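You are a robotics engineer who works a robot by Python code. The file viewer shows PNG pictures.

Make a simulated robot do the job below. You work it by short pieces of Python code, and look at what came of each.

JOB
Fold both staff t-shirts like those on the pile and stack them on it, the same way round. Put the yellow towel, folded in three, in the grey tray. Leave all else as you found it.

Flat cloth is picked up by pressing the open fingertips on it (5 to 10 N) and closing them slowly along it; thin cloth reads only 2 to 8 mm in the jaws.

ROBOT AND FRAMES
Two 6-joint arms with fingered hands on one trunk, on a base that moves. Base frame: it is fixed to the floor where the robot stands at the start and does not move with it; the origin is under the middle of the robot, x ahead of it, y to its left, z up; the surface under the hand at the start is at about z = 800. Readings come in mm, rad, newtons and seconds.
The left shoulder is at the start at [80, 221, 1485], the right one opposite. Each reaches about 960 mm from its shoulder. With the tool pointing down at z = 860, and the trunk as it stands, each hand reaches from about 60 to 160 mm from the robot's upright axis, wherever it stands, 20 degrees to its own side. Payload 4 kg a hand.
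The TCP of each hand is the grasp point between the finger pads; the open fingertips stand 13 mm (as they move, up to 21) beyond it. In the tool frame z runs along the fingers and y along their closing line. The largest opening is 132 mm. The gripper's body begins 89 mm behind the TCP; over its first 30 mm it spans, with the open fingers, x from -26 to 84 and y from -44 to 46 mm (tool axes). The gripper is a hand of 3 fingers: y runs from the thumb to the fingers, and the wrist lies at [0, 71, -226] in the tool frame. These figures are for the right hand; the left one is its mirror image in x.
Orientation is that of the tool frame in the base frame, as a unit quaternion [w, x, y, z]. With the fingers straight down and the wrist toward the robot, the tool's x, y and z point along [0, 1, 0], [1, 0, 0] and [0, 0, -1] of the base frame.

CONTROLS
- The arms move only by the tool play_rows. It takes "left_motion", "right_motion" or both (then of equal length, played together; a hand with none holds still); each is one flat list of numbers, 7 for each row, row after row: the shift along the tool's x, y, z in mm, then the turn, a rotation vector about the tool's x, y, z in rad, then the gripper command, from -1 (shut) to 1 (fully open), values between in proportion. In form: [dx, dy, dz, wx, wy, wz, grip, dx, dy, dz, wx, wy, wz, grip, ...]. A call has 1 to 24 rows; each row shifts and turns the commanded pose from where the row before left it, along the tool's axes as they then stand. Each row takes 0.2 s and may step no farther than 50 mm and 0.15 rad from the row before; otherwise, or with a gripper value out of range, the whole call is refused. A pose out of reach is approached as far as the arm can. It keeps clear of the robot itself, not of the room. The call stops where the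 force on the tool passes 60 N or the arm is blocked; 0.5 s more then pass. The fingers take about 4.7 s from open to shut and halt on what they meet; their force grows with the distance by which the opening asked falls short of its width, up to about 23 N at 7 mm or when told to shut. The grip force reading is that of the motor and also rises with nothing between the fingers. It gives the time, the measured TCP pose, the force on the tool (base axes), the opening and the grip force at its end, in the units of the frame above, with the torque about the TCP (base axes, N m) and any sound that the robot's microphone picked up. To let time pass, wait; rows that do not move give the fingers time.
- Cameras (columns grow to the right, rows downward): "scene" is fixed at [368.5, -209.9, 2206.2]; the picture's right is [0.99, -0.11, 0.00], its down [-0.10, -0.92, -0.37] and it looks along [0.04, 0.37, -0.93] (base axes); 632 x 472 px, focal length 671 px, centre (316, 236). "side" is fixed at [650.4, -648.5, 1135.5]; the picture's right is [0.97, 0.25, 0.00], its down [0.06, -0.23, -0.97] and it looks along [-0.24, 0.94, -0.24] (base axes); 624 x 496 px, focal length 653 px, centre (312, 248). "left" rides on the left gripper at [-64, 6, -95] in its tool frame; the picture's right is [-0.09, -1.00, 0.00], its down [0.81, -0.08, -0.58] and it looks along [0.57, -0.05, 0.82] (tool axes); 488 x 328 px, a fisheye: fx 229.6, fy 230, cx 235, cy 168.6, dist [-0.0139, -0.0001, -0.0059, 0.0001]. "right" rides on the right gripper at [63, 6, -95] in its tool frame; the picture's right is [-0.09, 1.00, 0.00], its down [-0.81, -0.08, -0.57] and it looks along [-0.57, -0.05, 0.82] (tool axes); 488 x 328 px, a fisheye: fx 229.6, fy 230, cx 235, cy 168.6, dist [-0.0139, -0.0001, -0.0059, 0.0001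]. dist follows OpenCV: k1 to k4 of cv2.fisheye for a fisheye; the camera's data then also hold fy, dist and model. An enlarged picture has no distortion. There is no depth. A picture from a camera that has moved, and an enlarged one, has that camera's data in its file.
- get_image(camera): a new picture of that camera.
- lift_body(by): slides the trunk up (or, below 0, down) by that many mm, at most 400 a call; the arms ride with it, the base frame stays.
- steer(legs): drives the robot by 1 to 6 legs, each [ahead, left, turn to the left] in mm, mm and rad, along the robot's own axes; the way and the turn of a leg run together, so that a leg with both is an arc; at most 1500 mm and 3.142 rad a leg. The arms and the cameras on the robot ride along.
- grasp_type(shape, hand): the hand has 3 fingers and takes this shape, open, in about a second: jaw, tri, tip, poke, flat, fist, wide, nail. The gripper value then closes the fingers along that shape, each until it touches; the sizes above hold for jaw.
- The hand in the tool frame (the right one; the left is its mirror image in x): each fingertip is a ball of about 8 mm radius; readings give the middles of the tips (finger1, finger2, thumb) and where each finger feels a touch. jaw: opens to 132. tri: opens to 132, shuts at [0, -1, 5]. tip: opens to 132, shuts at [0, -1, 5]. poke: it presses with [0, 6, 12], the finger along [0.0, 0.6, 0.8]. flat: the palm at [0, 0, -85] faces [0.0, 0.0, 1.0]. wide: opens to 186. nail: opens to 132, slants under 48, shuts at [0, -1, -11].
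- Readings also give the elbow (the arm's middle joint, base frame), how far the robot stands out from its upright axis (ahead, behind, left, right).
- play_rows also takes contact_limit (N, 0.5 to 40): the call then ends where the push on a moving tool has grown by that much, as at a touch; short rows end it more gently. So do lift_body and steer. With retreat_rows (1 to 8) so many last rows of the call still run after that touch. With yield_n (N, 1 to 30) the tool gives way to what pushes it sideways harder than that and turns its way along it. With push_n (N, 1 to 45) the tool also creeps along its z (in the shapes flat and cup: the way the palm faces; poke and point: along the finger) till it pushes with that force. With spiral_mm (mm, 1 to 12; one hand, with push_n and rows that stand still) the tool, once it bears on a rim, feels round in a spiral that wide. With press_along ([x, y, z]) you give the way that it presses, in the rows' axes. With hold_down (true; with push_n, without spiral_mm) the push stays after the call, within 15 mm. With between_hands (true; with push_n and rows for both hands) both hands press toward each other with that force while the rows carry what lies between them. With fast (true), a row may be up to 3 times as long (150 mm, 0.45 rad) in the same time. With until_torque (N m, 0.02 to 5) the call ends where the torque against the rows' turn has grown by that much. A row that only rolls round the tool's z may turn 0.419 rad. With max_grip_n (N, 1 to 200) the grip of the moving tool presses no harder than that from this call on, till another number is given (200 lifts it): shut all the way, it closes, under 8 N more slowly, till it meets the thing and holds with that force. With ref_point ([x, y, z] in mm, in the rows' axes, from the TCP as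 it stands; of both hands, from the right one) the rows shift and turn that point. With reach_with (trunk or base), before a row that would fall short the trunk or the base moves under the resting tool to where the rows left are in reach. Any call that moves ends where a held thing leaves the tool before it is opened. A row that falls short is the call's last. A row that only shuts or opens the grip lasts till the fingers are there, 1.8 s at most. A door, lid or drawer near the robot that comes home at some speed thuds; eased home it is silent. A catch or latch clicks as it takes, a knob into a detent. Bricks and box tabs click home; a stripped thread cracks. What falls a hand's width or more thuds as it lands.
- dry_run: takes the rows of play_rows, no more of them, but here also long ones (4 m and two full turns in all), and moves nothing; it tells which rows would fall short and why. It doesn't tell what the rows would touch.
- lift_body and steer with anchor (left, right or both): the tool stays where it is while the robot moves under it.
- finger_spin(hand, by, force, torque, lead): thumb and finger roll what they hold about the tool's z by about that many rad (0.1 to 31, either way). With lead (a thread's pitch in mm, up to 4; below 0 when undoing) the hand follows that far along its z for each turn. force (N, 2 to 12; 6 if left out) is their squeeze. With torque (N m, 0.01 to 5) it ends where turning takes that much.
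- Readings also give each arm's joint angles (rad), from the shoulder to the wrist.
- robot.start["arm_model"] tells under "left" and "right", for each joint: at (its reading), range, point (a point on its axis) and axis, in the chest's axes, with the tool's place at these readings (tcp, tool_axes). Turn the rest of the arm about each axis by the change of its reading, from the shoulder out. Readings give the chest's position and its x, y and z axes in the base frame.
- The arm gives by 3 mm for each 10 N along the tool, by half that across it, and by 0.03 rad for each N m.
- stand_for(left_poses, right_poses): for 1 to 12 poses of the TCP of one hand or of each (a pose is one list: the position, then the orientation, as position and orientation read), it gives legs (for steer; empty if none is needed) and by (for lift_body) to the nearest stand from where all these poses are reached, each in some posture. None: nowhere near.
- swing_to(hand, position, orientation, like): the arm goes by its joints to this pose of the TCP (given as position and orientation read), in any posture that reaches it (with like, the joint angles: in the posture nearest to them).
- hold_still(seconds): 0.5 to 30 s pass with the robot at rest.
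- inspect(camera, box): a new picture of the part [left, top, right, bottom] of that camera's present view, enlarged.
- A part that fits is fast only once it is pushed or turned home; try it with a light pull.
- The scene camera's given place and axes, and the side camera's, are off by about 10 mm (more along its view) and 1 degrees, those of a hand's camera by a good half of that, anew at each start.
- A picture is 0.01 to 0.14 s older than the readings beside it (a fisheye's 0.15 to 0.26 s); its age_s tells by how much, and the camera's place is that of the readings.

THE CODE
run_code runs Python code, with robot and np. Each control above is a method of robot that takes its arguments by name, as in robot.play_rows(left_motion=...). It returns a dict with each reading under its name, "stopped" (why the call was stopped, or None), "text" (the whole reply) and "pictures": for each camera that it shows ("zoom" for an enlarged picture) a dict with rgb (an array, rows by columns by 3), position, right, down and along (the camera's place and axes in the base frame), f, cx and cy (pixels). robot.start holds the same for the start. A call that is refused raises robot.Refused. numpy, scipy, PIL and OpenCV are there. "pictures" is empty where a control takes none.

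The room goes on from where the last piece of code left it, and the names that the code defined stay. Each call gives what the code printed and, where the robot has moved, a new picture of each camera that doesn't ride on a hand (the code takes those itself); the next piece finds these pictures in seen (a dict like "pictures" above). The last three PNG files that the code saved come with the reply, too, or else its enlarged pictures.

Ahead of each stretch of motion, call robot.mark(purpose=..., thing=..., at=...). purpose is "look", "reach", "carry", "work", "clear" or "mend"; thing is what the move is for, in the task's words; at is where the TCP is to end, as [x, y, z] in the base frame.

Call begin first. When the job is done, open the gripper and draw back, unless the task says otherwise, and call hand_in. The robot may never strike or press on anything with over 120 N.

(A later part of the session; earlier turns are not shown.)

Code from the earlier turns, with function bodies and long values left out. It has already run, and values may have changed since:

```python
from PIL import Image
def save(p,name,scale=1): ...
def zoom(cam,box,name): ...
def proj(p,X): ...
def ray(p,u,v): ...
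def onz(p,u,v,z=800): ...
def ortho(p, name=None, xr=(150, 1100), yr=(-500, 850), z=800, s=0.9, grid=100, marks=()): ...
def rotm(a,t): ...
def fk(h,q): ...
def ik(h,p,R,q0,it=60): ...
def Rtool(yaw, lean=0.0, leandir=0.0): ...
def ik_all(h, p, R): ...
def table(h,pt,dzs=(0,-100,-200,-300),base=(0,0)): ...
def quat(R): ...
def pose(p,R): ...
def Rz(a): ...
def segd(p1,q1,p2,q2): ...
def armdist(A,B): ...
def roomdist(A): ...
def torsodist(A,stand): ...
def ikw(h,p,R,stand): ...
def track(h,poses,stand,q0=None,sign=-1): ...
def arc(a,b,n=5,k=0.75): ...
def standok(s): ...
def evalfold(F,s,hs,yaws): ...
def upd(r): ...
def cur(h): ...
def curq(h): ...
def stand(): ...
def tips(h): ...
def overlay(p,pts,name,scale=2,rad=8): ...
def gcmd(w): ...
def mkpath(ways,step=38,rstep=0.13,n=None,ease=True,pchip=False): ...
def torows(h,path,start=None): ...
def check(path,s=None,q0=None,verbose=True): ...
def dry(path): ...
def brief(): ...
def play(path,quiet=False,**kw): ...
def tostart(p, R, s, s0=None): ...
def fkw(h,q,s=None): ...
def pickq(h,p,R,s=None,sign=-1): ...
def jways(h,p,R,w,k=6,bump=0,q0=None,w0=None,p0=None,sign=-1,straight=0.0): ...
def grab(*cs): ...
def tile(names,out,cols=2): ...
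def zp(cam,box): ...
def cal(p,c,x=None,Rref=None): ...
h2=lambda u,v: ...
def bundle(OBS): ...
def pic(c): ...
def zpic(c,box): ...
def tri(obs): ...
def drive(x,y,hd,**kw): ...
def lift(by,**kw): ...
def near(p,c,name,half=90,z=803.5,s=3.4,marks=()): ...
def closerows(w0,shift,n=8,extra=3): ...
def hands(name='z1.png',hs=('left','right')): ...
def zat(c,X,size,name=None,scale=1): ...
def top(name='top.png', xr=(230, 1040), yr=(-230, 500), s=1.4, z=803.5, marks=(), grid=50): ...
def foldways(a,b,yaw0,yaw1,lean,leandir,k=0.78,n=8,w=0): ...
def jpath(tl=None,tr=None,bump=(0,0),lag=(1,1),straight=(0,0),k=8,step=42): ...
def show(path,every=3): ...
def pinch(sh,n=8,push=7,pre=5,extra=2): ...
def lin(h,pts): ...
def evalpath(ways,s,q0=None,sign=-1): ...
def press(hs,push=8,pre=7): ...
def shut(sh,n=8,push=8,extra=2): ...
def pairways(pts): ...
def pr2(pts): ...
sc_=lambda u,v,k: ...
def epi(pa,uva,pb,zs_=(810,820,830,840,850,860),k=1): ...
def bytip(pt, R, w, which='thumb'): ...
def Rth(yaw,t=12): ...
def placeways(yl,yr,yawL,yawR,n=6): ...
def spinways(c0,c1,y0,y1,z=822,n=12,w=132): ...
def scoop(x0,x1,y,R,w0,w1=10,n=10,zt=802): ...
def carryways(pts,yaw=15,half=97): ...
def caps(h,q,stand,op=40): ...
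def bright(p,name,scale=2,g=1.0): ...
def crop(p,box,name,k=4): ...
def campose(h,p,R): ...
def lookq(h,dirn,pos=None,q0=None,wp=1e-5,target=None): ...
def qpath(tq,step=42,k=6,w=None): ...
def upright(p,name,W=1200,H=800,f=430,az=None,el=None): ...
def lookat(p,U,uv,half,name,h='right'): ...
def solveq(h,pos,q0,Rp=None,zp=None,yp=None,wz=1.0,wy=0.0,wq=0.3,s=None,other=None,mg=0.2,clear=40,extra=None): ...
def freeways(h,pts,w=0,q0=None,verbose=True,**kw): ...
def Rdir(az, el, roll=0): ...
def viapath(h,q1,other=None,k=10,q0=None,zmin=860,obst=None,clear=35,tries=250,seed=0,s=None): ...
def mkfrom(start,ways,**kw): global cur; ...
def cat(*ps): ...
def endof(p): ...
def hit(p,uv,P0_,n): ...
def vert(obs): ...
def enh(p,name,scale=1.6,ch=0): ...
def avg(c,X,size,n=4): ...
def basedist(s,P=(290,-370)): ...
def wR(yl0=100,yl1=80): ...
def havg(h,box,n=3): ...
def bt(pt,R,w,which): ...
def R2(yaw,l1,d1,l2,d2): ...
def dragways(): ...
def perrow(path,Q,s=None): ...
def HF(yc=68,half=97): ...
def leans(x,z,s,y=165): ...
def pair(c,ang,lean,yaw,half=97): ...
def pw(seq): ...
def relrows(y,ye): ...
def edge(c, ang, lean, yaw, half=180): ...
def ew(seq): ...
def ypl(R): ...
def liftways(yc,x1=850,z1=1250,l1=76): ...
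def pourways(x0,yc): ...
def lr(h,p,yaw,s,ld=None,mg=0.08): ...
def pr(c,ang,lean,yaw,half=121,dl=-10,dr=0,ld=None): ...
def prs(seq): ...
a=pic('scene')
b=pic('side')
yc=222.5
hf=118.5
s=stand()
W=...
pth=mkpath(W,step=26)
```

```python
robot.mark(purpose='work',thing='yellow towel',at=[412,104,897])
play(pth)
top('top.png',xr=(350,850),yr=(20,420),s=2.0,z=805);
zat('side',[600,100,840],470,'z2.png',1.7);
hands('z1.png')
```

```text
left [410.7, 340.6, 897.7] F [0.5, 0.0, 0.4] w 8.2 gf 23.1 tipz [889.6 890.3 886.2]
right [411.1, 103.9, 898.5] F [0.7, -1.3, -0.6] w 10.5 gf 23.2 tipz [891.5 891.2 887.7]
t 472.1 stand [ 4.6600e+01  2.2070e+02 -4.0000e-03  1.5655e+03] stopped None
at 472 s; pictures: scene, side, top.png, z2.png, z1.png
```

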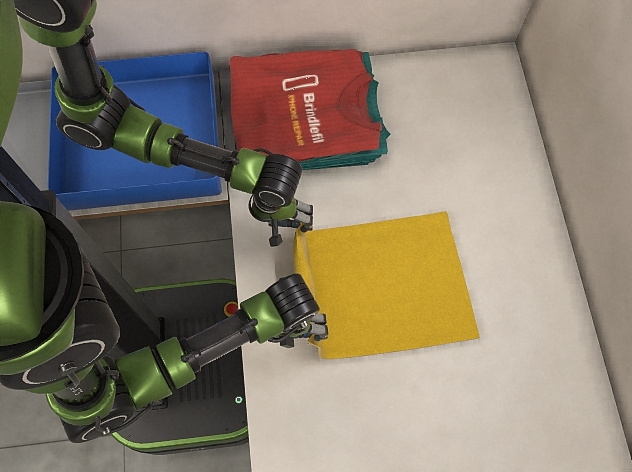

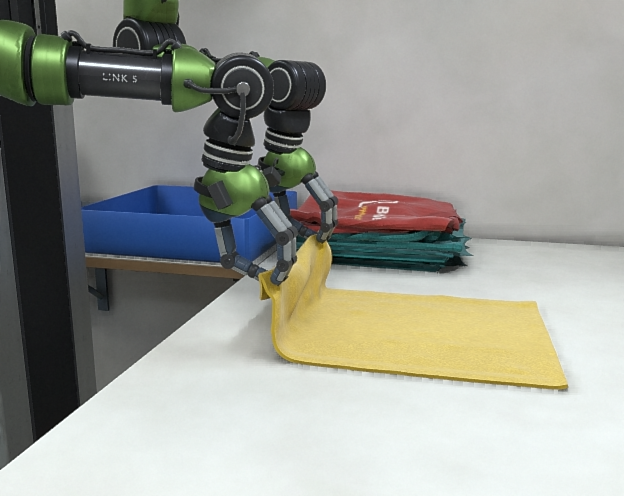

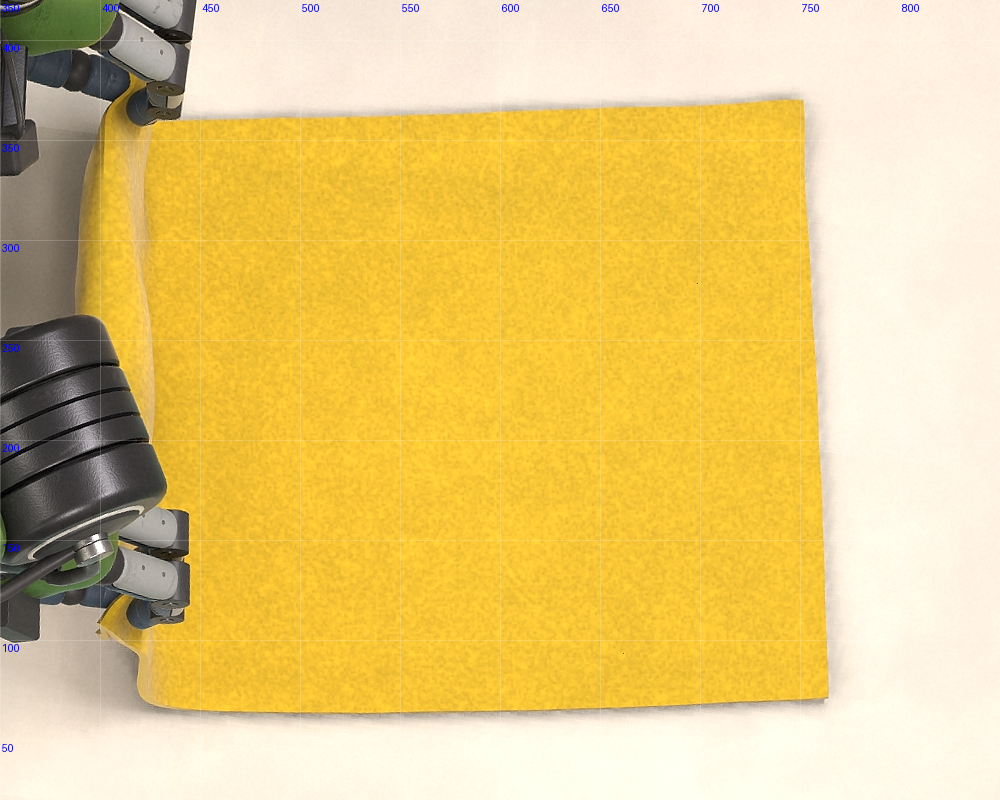

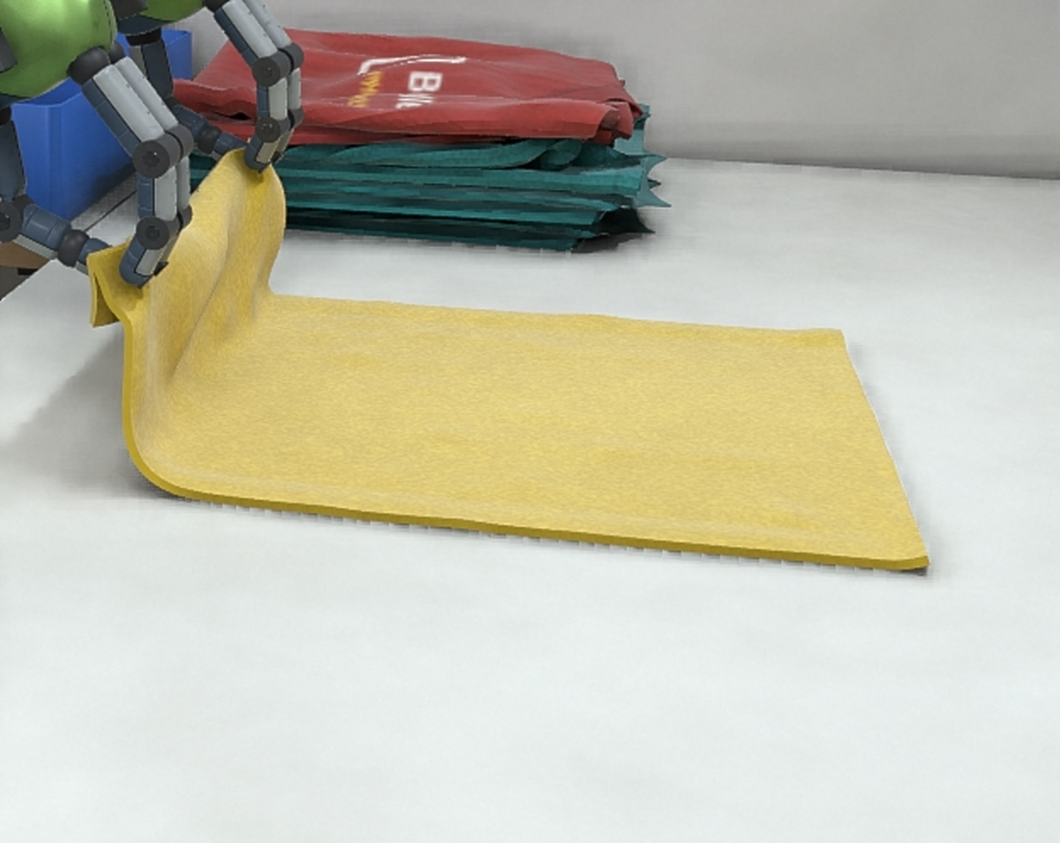

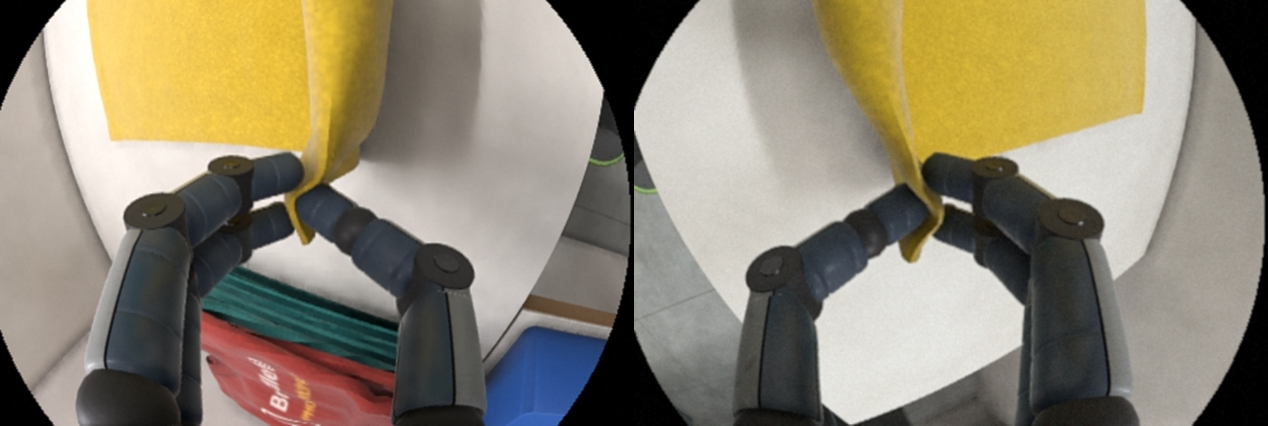

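```python
W=prs([((452,218,902),1,27,0,119,-8),((496,215,876),2,19,0,119.5,-8),((526,213.5,834),2.7,9,0,120,-6)])
pth=mkpath(W,step=20); ok,Q,Dm=check(pth)
if ok:
    robot.mark(purpose='work',thing='yellow towel',at=[532,94,834])
    play(pth)
    top('top.png',xr=(350,850),yr=(20,420),s=2.0,z=815);
    zat('side',[540,80,830],300,'z2.png',1.7);
    hands('z1.png')
```

```text
left rows 9 margin 0.18 jump 0.15 bad [] q [-0.26  0.26  0.98  0.07 -1.78  0.16]
right rows 9 margin 0.20 jump 0.16 bad [] q [-0.21  0.28  0.95  0.11 -1.76  0.2 ]
clear arm/room/torso [ 66. 116. 125.] at [0 8 0]
left [521.6, 333.6, 834.0] F [0.3, 0.5, -0.2] w 8.2 gf 22.7 tipz [824.  824.7 824. ]
right [530.9, 93.9, 833.1] F [-0.5, 0.0, -0.9] w 10.5 gf 22.9 tipz [823.4 823.4 824.4]
t 475.3 stand [ 4.6600e+01  2.2070e+02 -4.0000e-03  1.5655e+03] stopped None
at 475 s; pictures: scene, side, top.png, z2.png, z1.png
```

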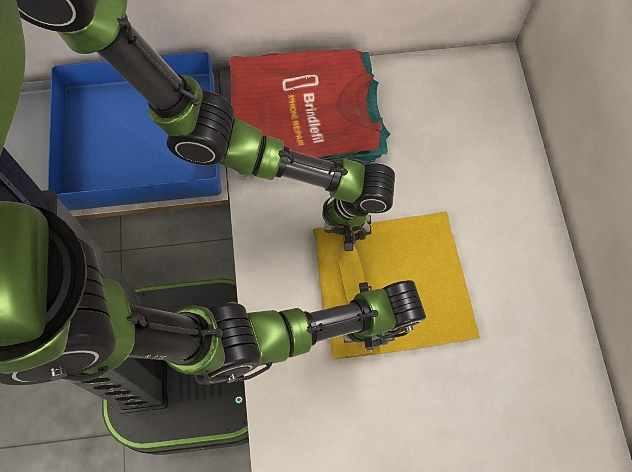

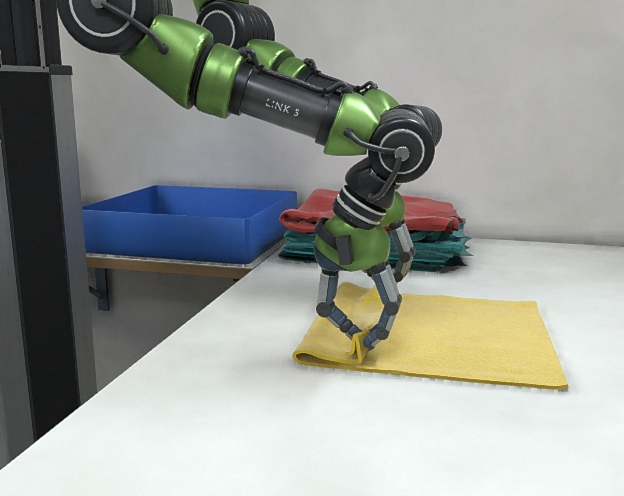

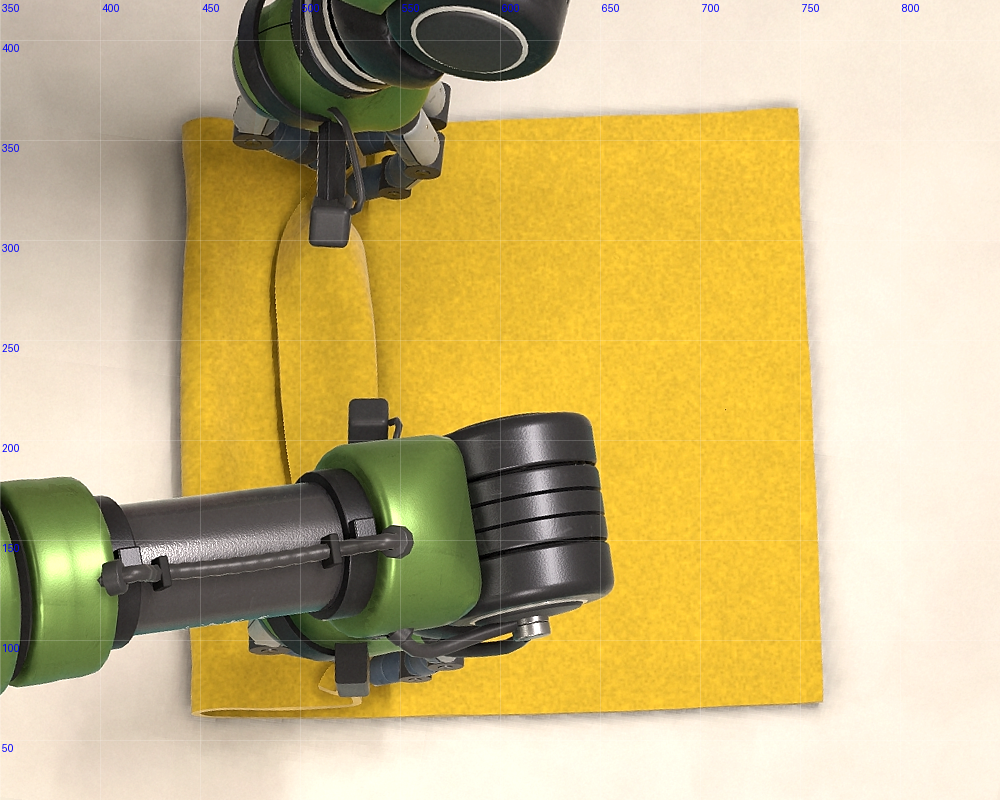

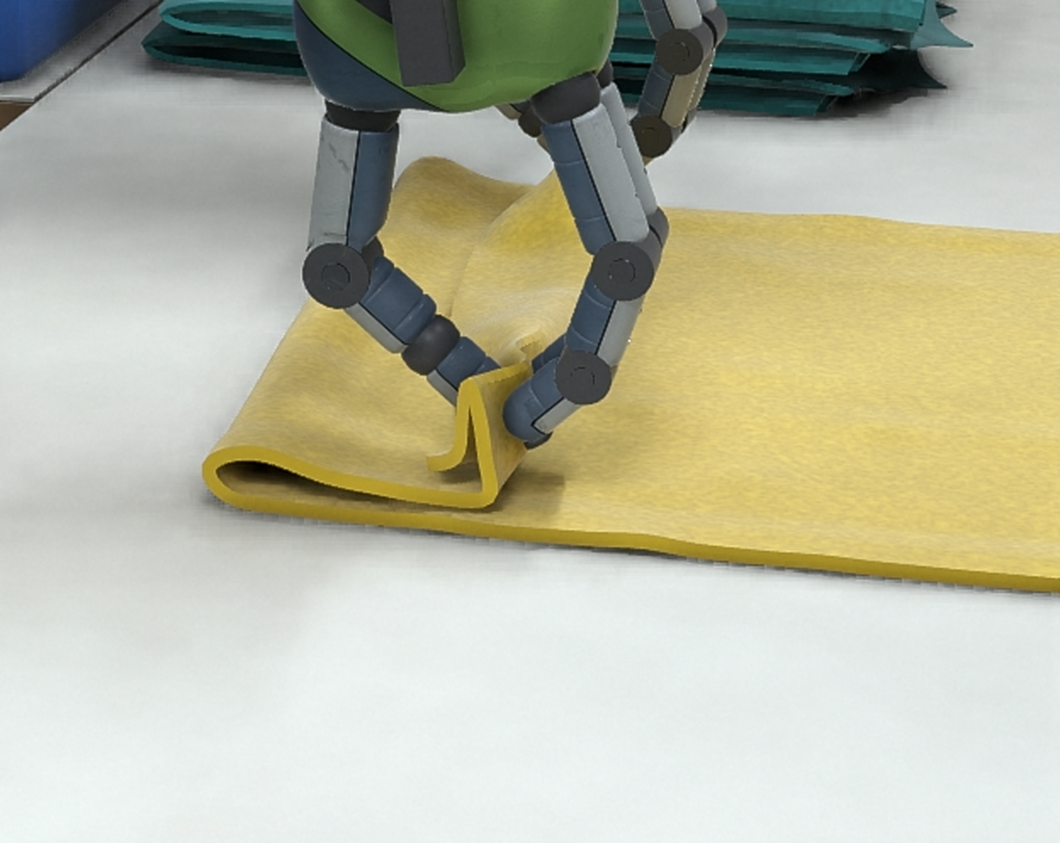

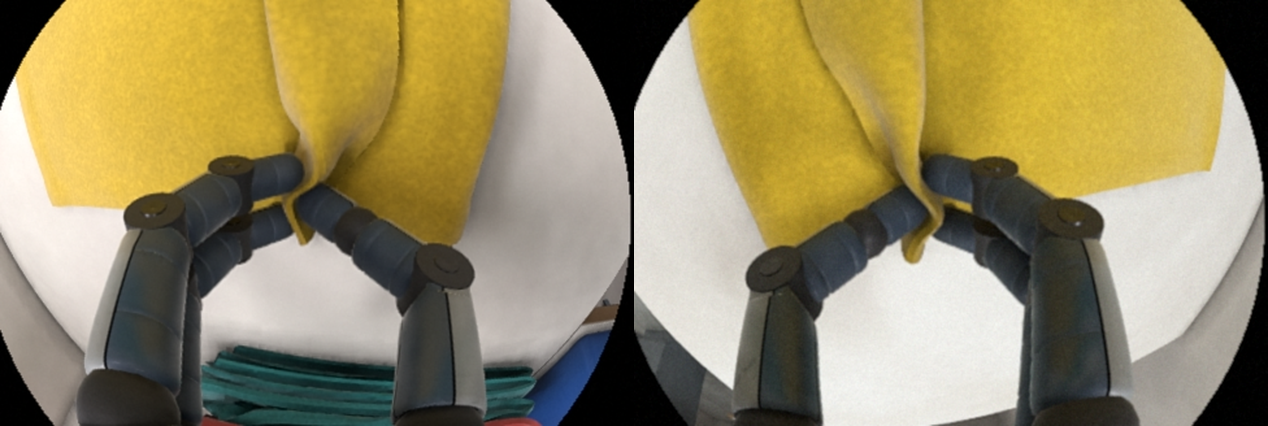

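```python
pth={}
for h in ('left','right'):
    p0,R0=cur(h); v=[]; yw=-6 if h=='left' else 0
    for i in range(1,9):
        v.append((p0+[2.6*i,0,0.6*i],R0,10+5.2*i))
    for dx,dz,l,w in ((22,13,12,57),(20,26,17,62),(14,40,21,67),(8,48,23,72)):
        v.append((p0+[dx,(-dz*0.2 if h=='left' else dz*0.2),dz],Rtool(yw*(1-dz/60),l,0),w))
    pth[h]=v
ok,Q,Dm=check(pth)
if ok:
    robot.mark(purpose='clear',thing='yellow towel',at=[539,104,881])
    play(pth)
    top('top.png',xr=(350,850),yr=(20,420),s=2.0,z=812);
    zat('side',[540,80,830],300,'z2.png',1.7);
    hands('z1.png')
```

```text
left rows 12 margin 0.23 jump 0.16 bad [] q [-0.3   0.07  1.38  0.08 -1.74  0.29]
right rows 12 margin 0.24 jump 0.17 bad [] q [-0.26  0.09  1.36  0.08 -1.74  0.26]
clear arm/room/torso [ 50. 116. 182.] at [11  0 11]
left [528.8, 324.4, 881.9] F [0.3, -0.3, -0.3] w 70.6 gf 0.1 tipz [886.1 886.  852.9]
right [539.5, 103.6, 881.2] F [0.6, -1.3, -1.1] w 71.7 gf 0.0 tipz [885.9 884.4 851.8]
t 478.9 stand [ 4.6600e+01  2.2070e+02 -4.0000e-03  1.5655e+03] stopped None
at 479 s; pictures: scene, side, top.png, z2.png, z1.png
```

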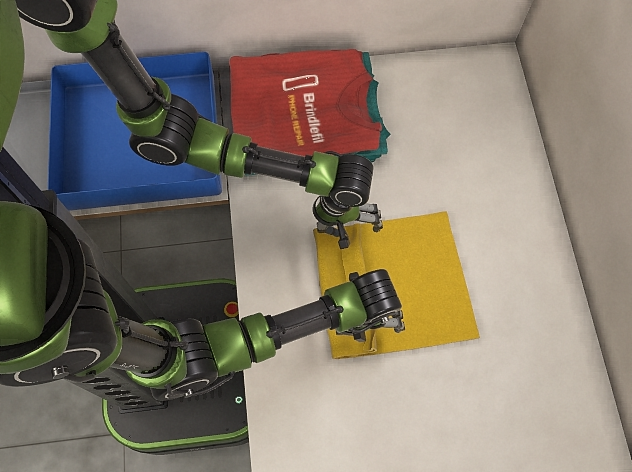

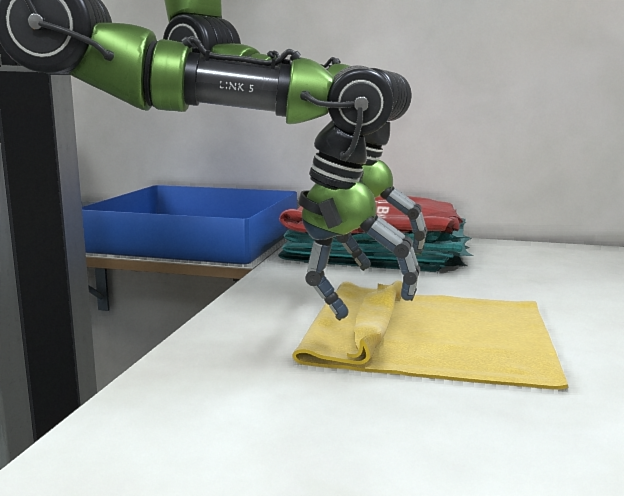

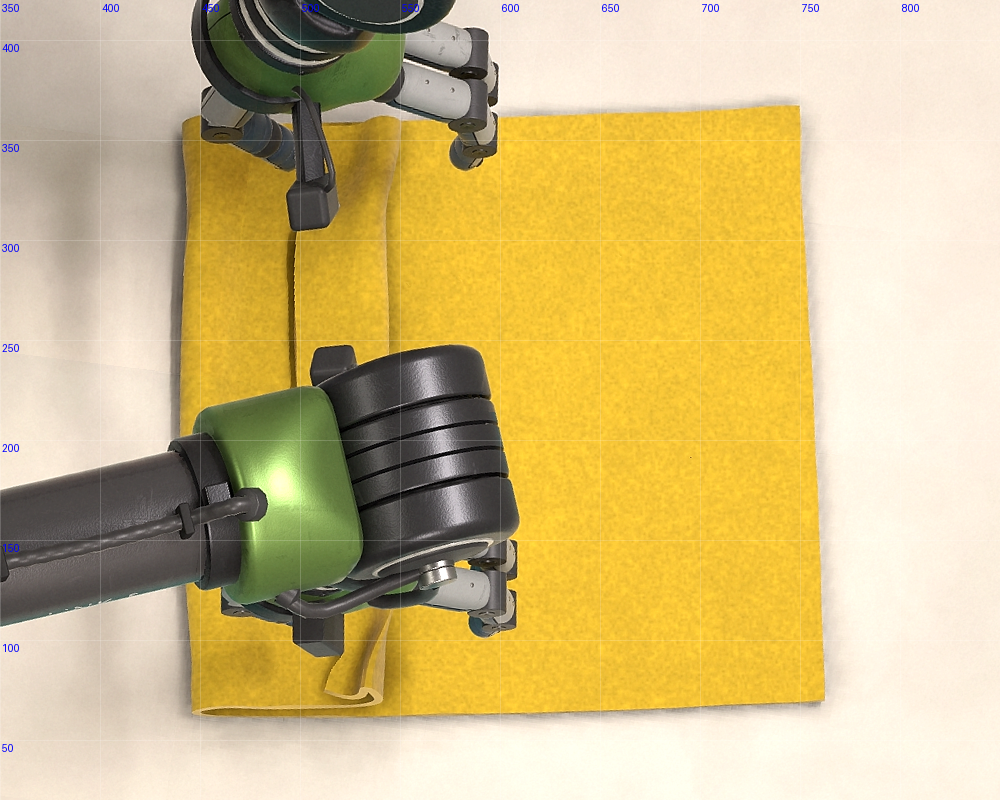

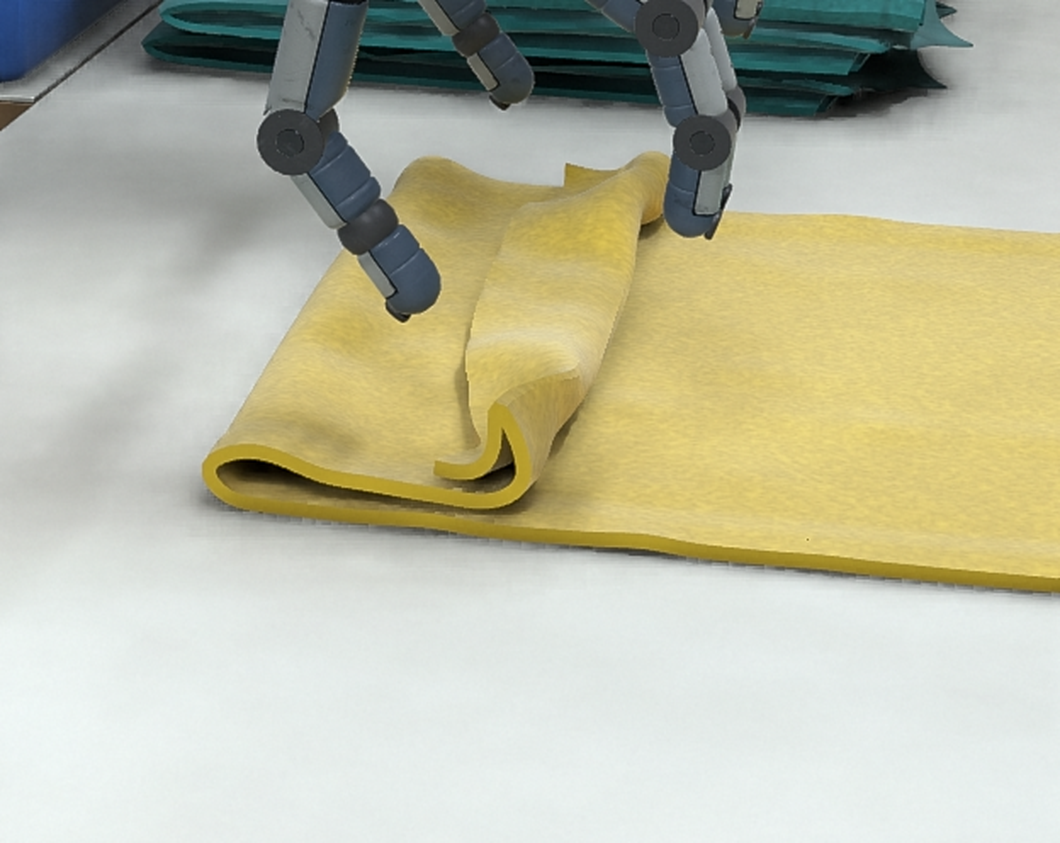

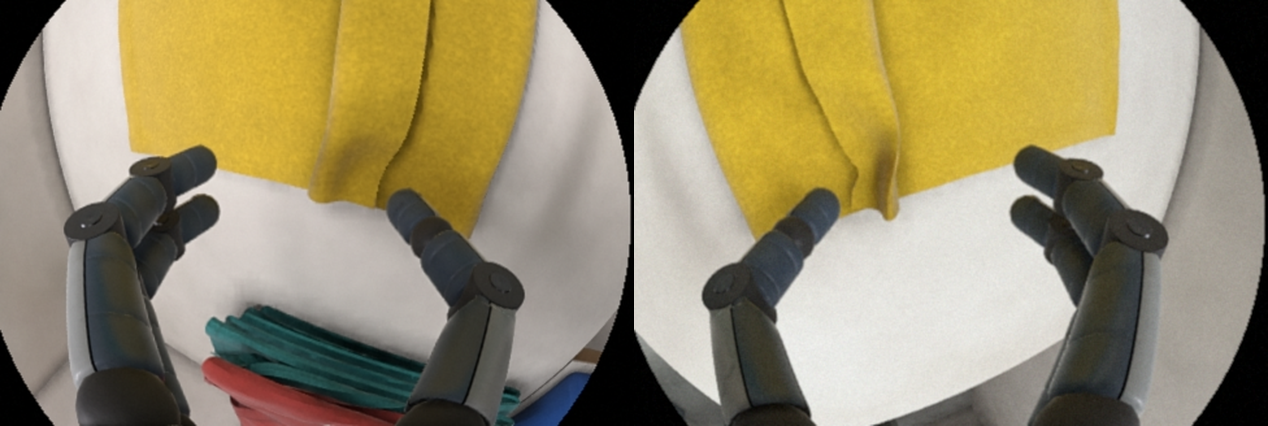

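```python
zl=zpic('left',[215,0,395,190]); zr=zpic('right',[80,0,260,190])
save(zl,'a.png',1.6); save(zr,'b.png',1.6); tile(['a.png','b.png'],'z1.png')
zs=zat('side',[520,120,825],130,'z2.png',1.7)
zs2=zat('side',[515,340,825],130,'z3.png',1.7)
```

```text
at 479 s; pictures: z1.png, z2.png, z3.png
```

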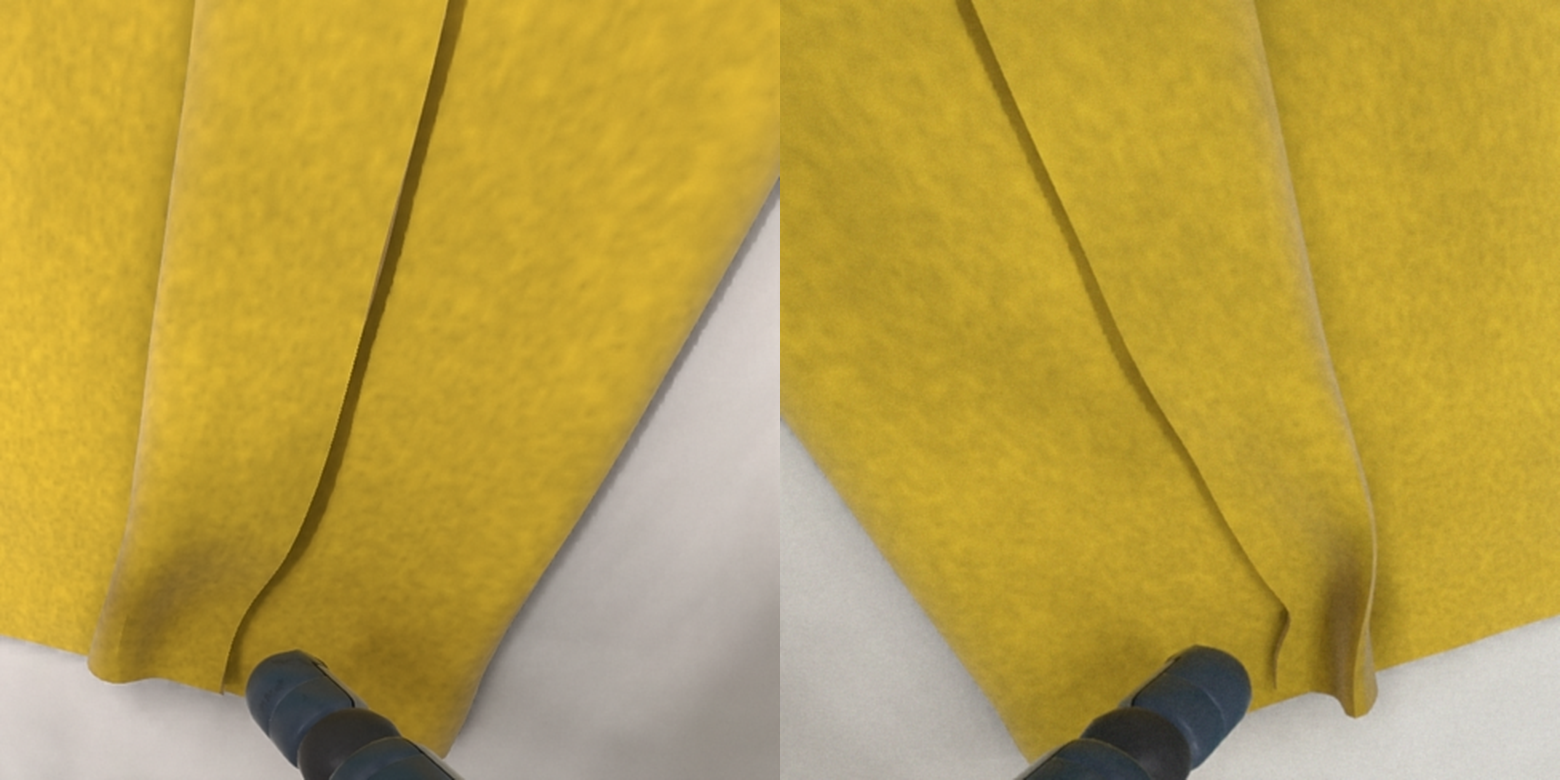

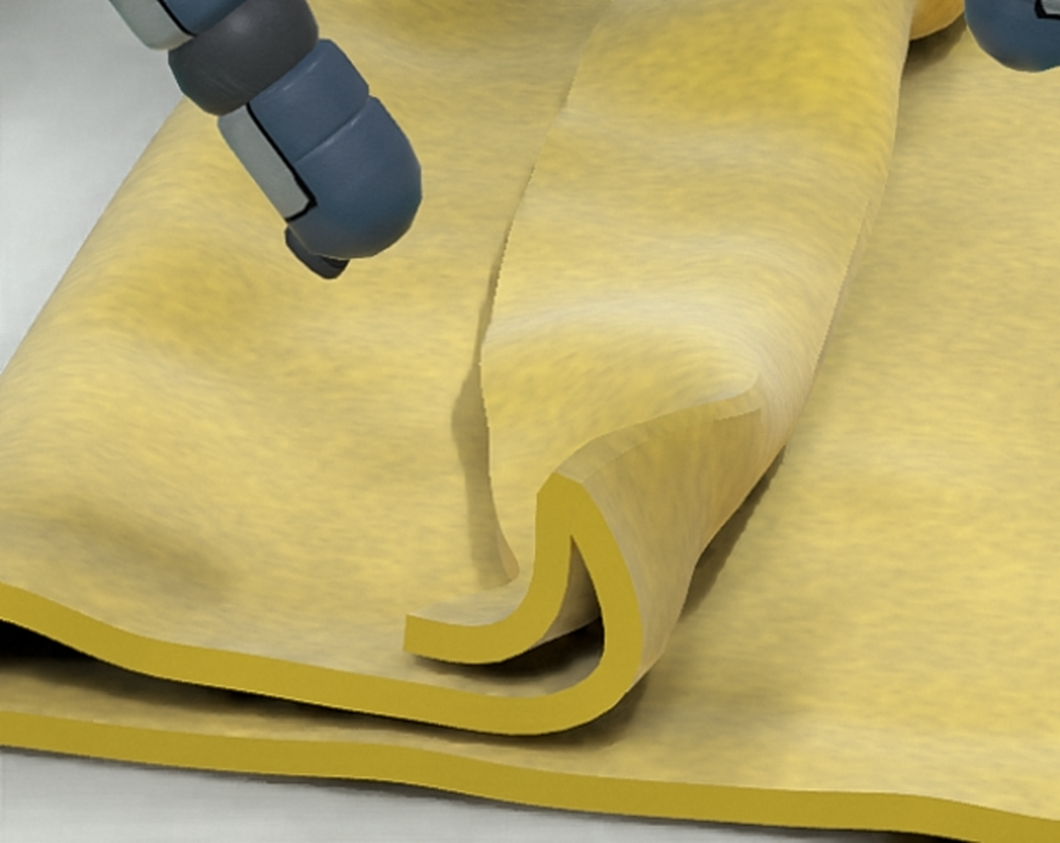

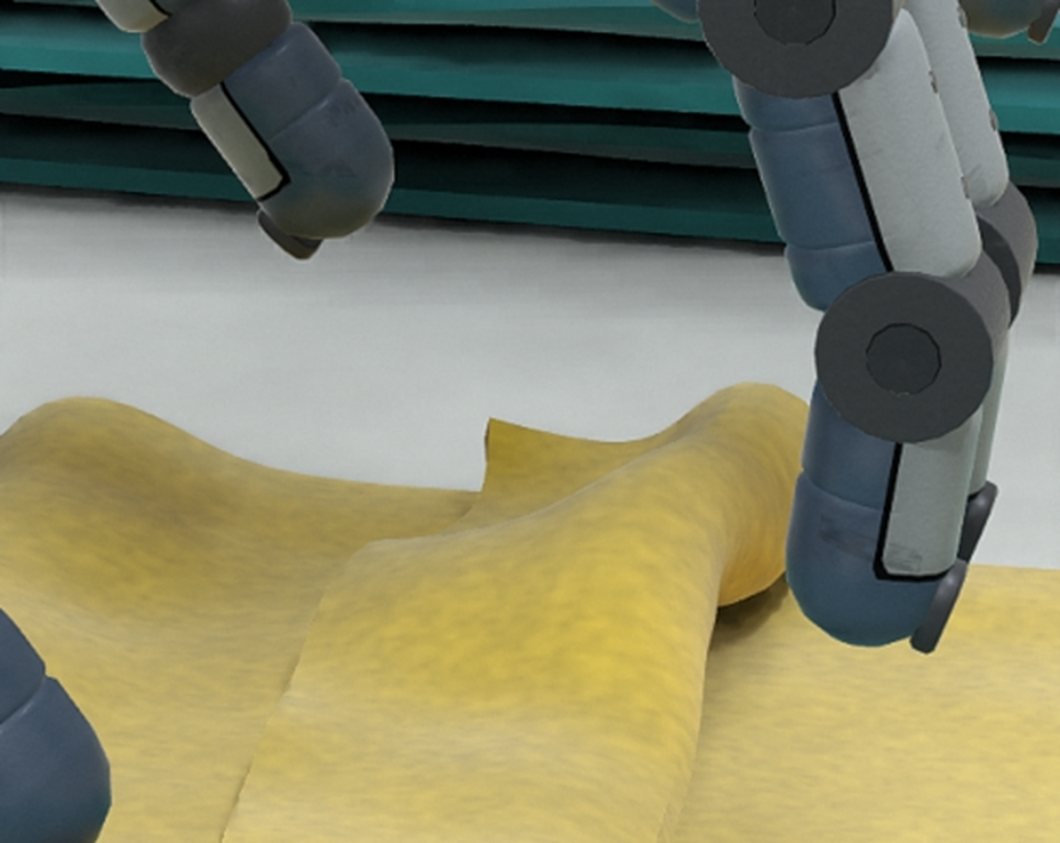

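```python
W={}
for h,y,dx in (('left',314,-4),('right',110,0)):
    R=Rtool(0,23,0)
    W[h]=[bytip([484+dx,y,832],R,72),bytip([488+dx,y,815],R,72),bytip([512+dx,y,813.5],R,72),bytip([545+dx,y,813.5],R,72),bytip([575+dx,y,814],R,72),bytip([594+dx,y,818],R,72),bytip([598+dx,y,846],Rtool(0,25,0),72)]
pth=mkpath(W,step=13,pchip=True); ok,Q,Dm=check(pth)
if ok and Dm[0]>20:
    robot.mark(purpose='work',thing='yellow towel',at=[float(v) for v in W['right'][-1][0]])
    play(pth)
    top('top.png',xr=(350,850),yr=(20,420),s=2.0,z=812);
    zat('side',[540,80,830],300,'z2.png',1.7);
    hands('z1.png')
```

```text
left rows 16 margin 0.27 jump 0.08 bad [] q [-0.26  0.37  0.96  0.07 -1.58  0.25]
right rows 16 margin 0.28 jump 0.08 bad [] q [-0.23  0.37  0.95  0.06 -1.58  0.22]
clear arm/room/torso [ 33. 116. 180.] at [15  6  1]
left [632.9, 313.9, 877.2] F [-0.9, 0.2, -0.5] w 70.7 gf 0.0 tipz [883.3 882.9 846.6]
right [636.5, 109.7, 876.6] F [-0.5, -0.9, -1.4] w 72.2 gf 0.1 tipz [882.7 881.3 845.9]
t 482.6 stand [ 4.6600e+01  2.2070e+02 -4.0000e-03  1.5655e+03] stopped None
at 483 s; pictures: scene, side, top.png, z2.png, z1.png
```

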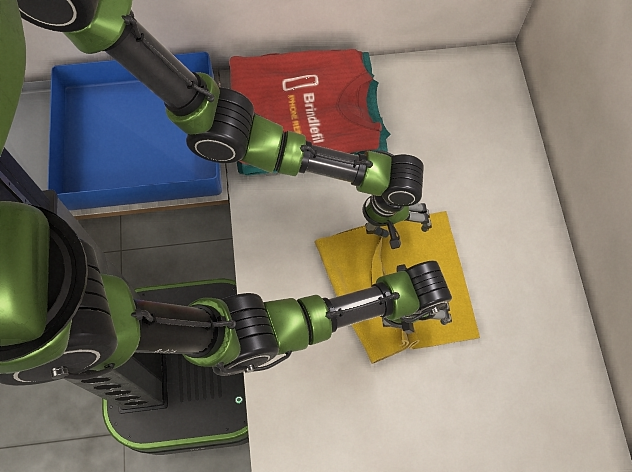

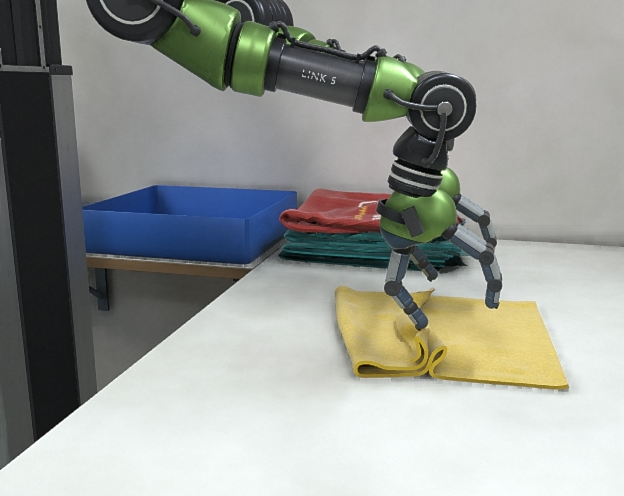

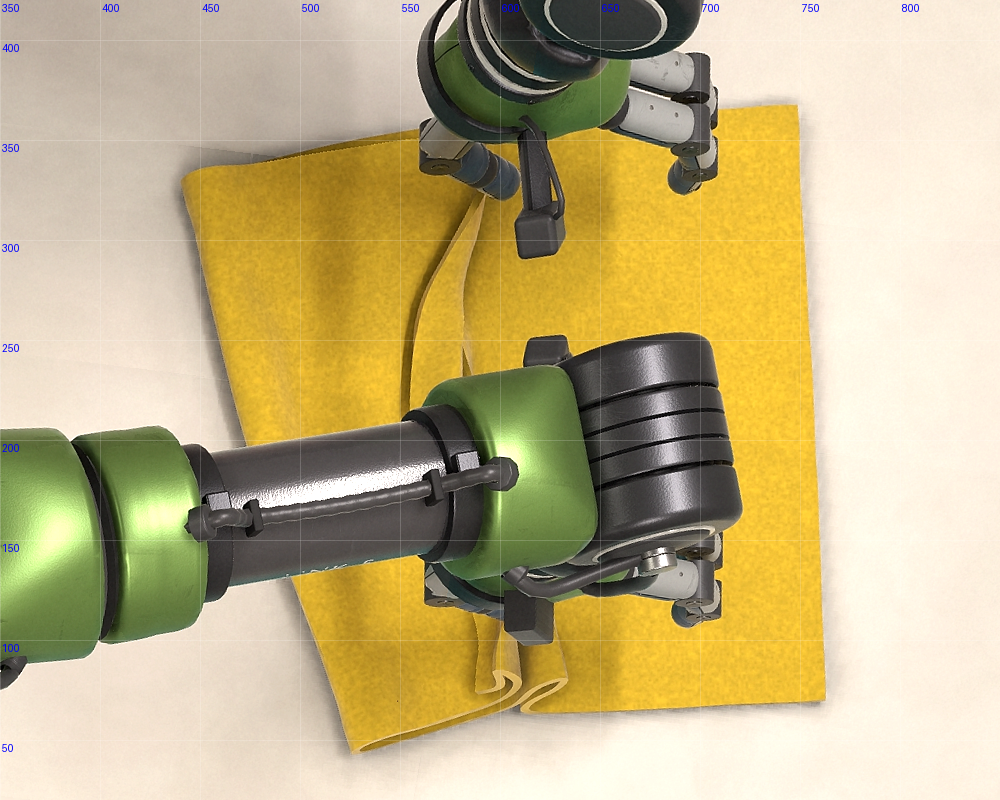

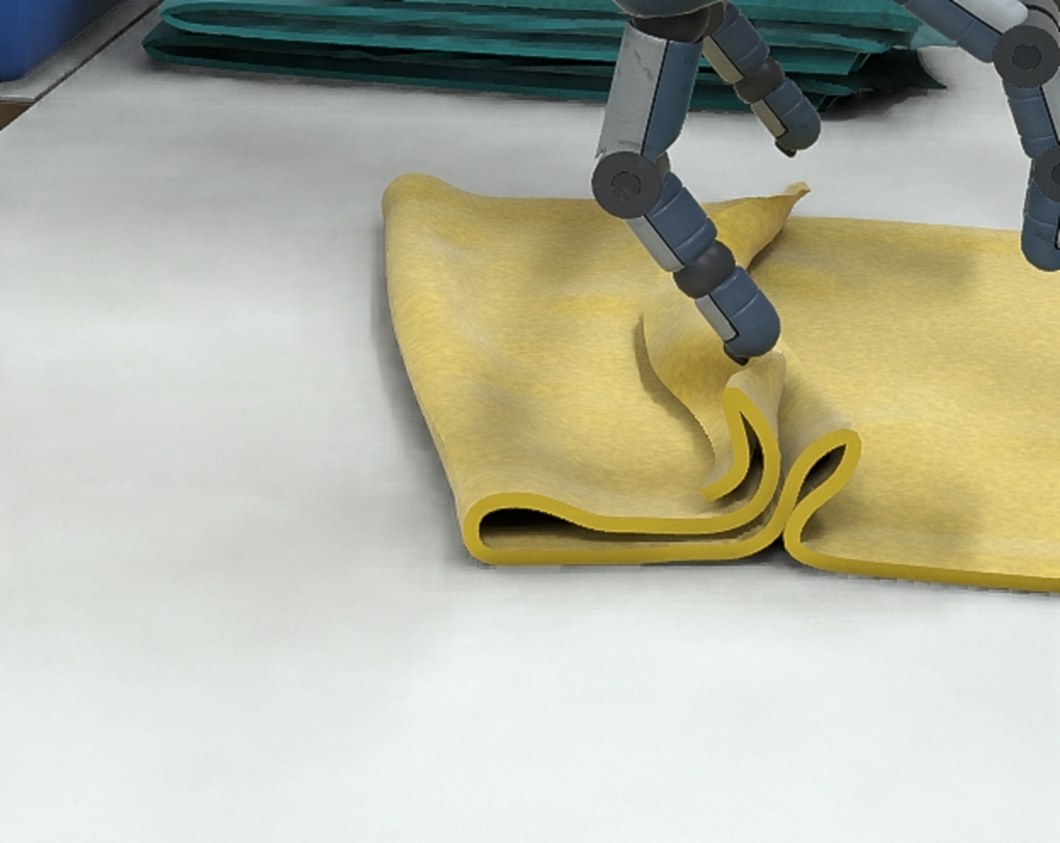

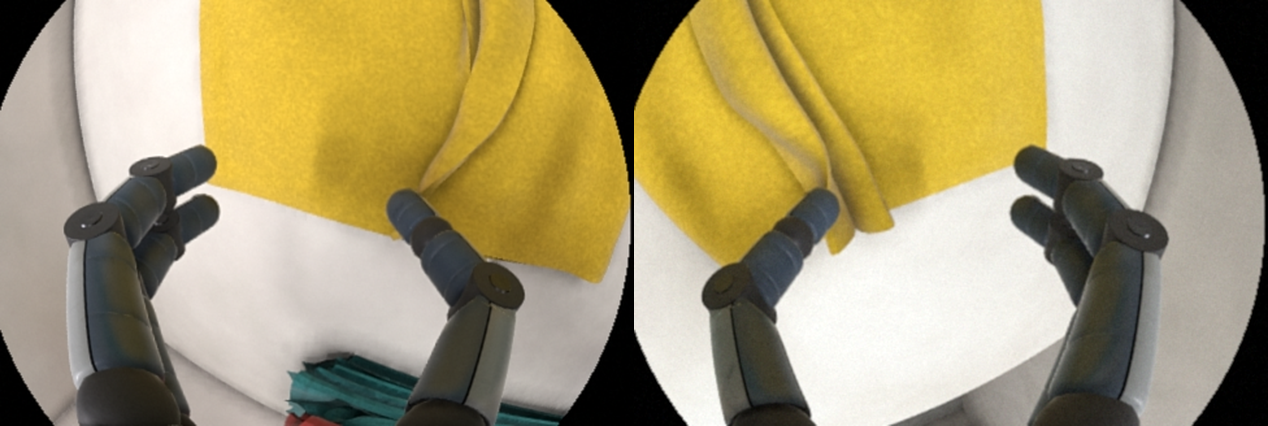

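```python
sc=avg('scene',[580,250,820],200,4)
sd=avg('side',[590,150,825],150,3)
hl=havg('left',[250,0,440,170]); hr=havg('right',[20,0,230,190])
for nm,p_ in (('a',sc),('b',hl),('c',hr)):
    ortho(p_,nm+'.png',xr=(500,660),yr=(50,370),z=825,s=3.2,grid=20)
tile(['a.png','b.png','c.png'],'z1.png')
save(sd,'z2.png',1.7)
print(hl['position'],hr['position'])
```

```text
[593.63222648 251.71439326 969.72043029] [606.94064225 172.90569471 969.33347901]
at 483 s; pictures: z2.png
```

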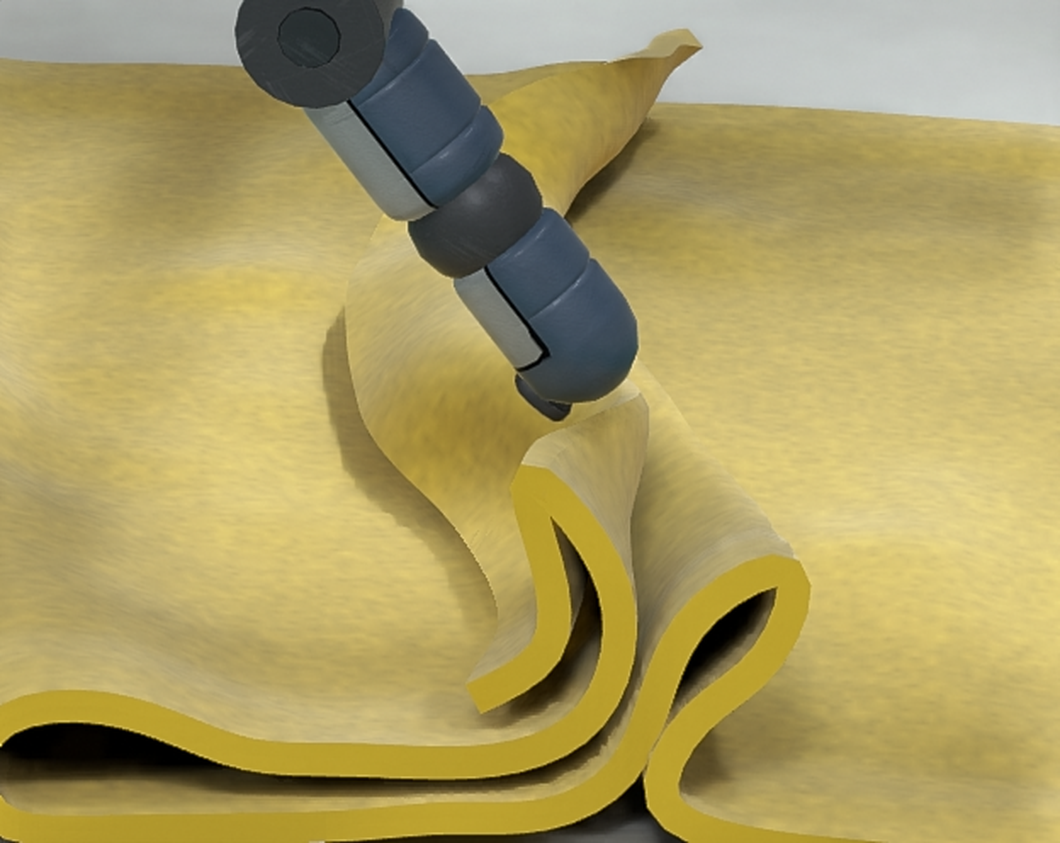

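```python
ims=[]
for p_ in (sc,hl,hr):
    ortho(p_,'t.png',xr=(500,660),yr=(50,370),z=825,s=3.2,grid=20); ims.append(np.array(Image.open('t.png')))
Image.fromarray(np.hstack(ims)).save('lip.png')
```

```text
at 483 s; pictures: t.png, lip.png
```

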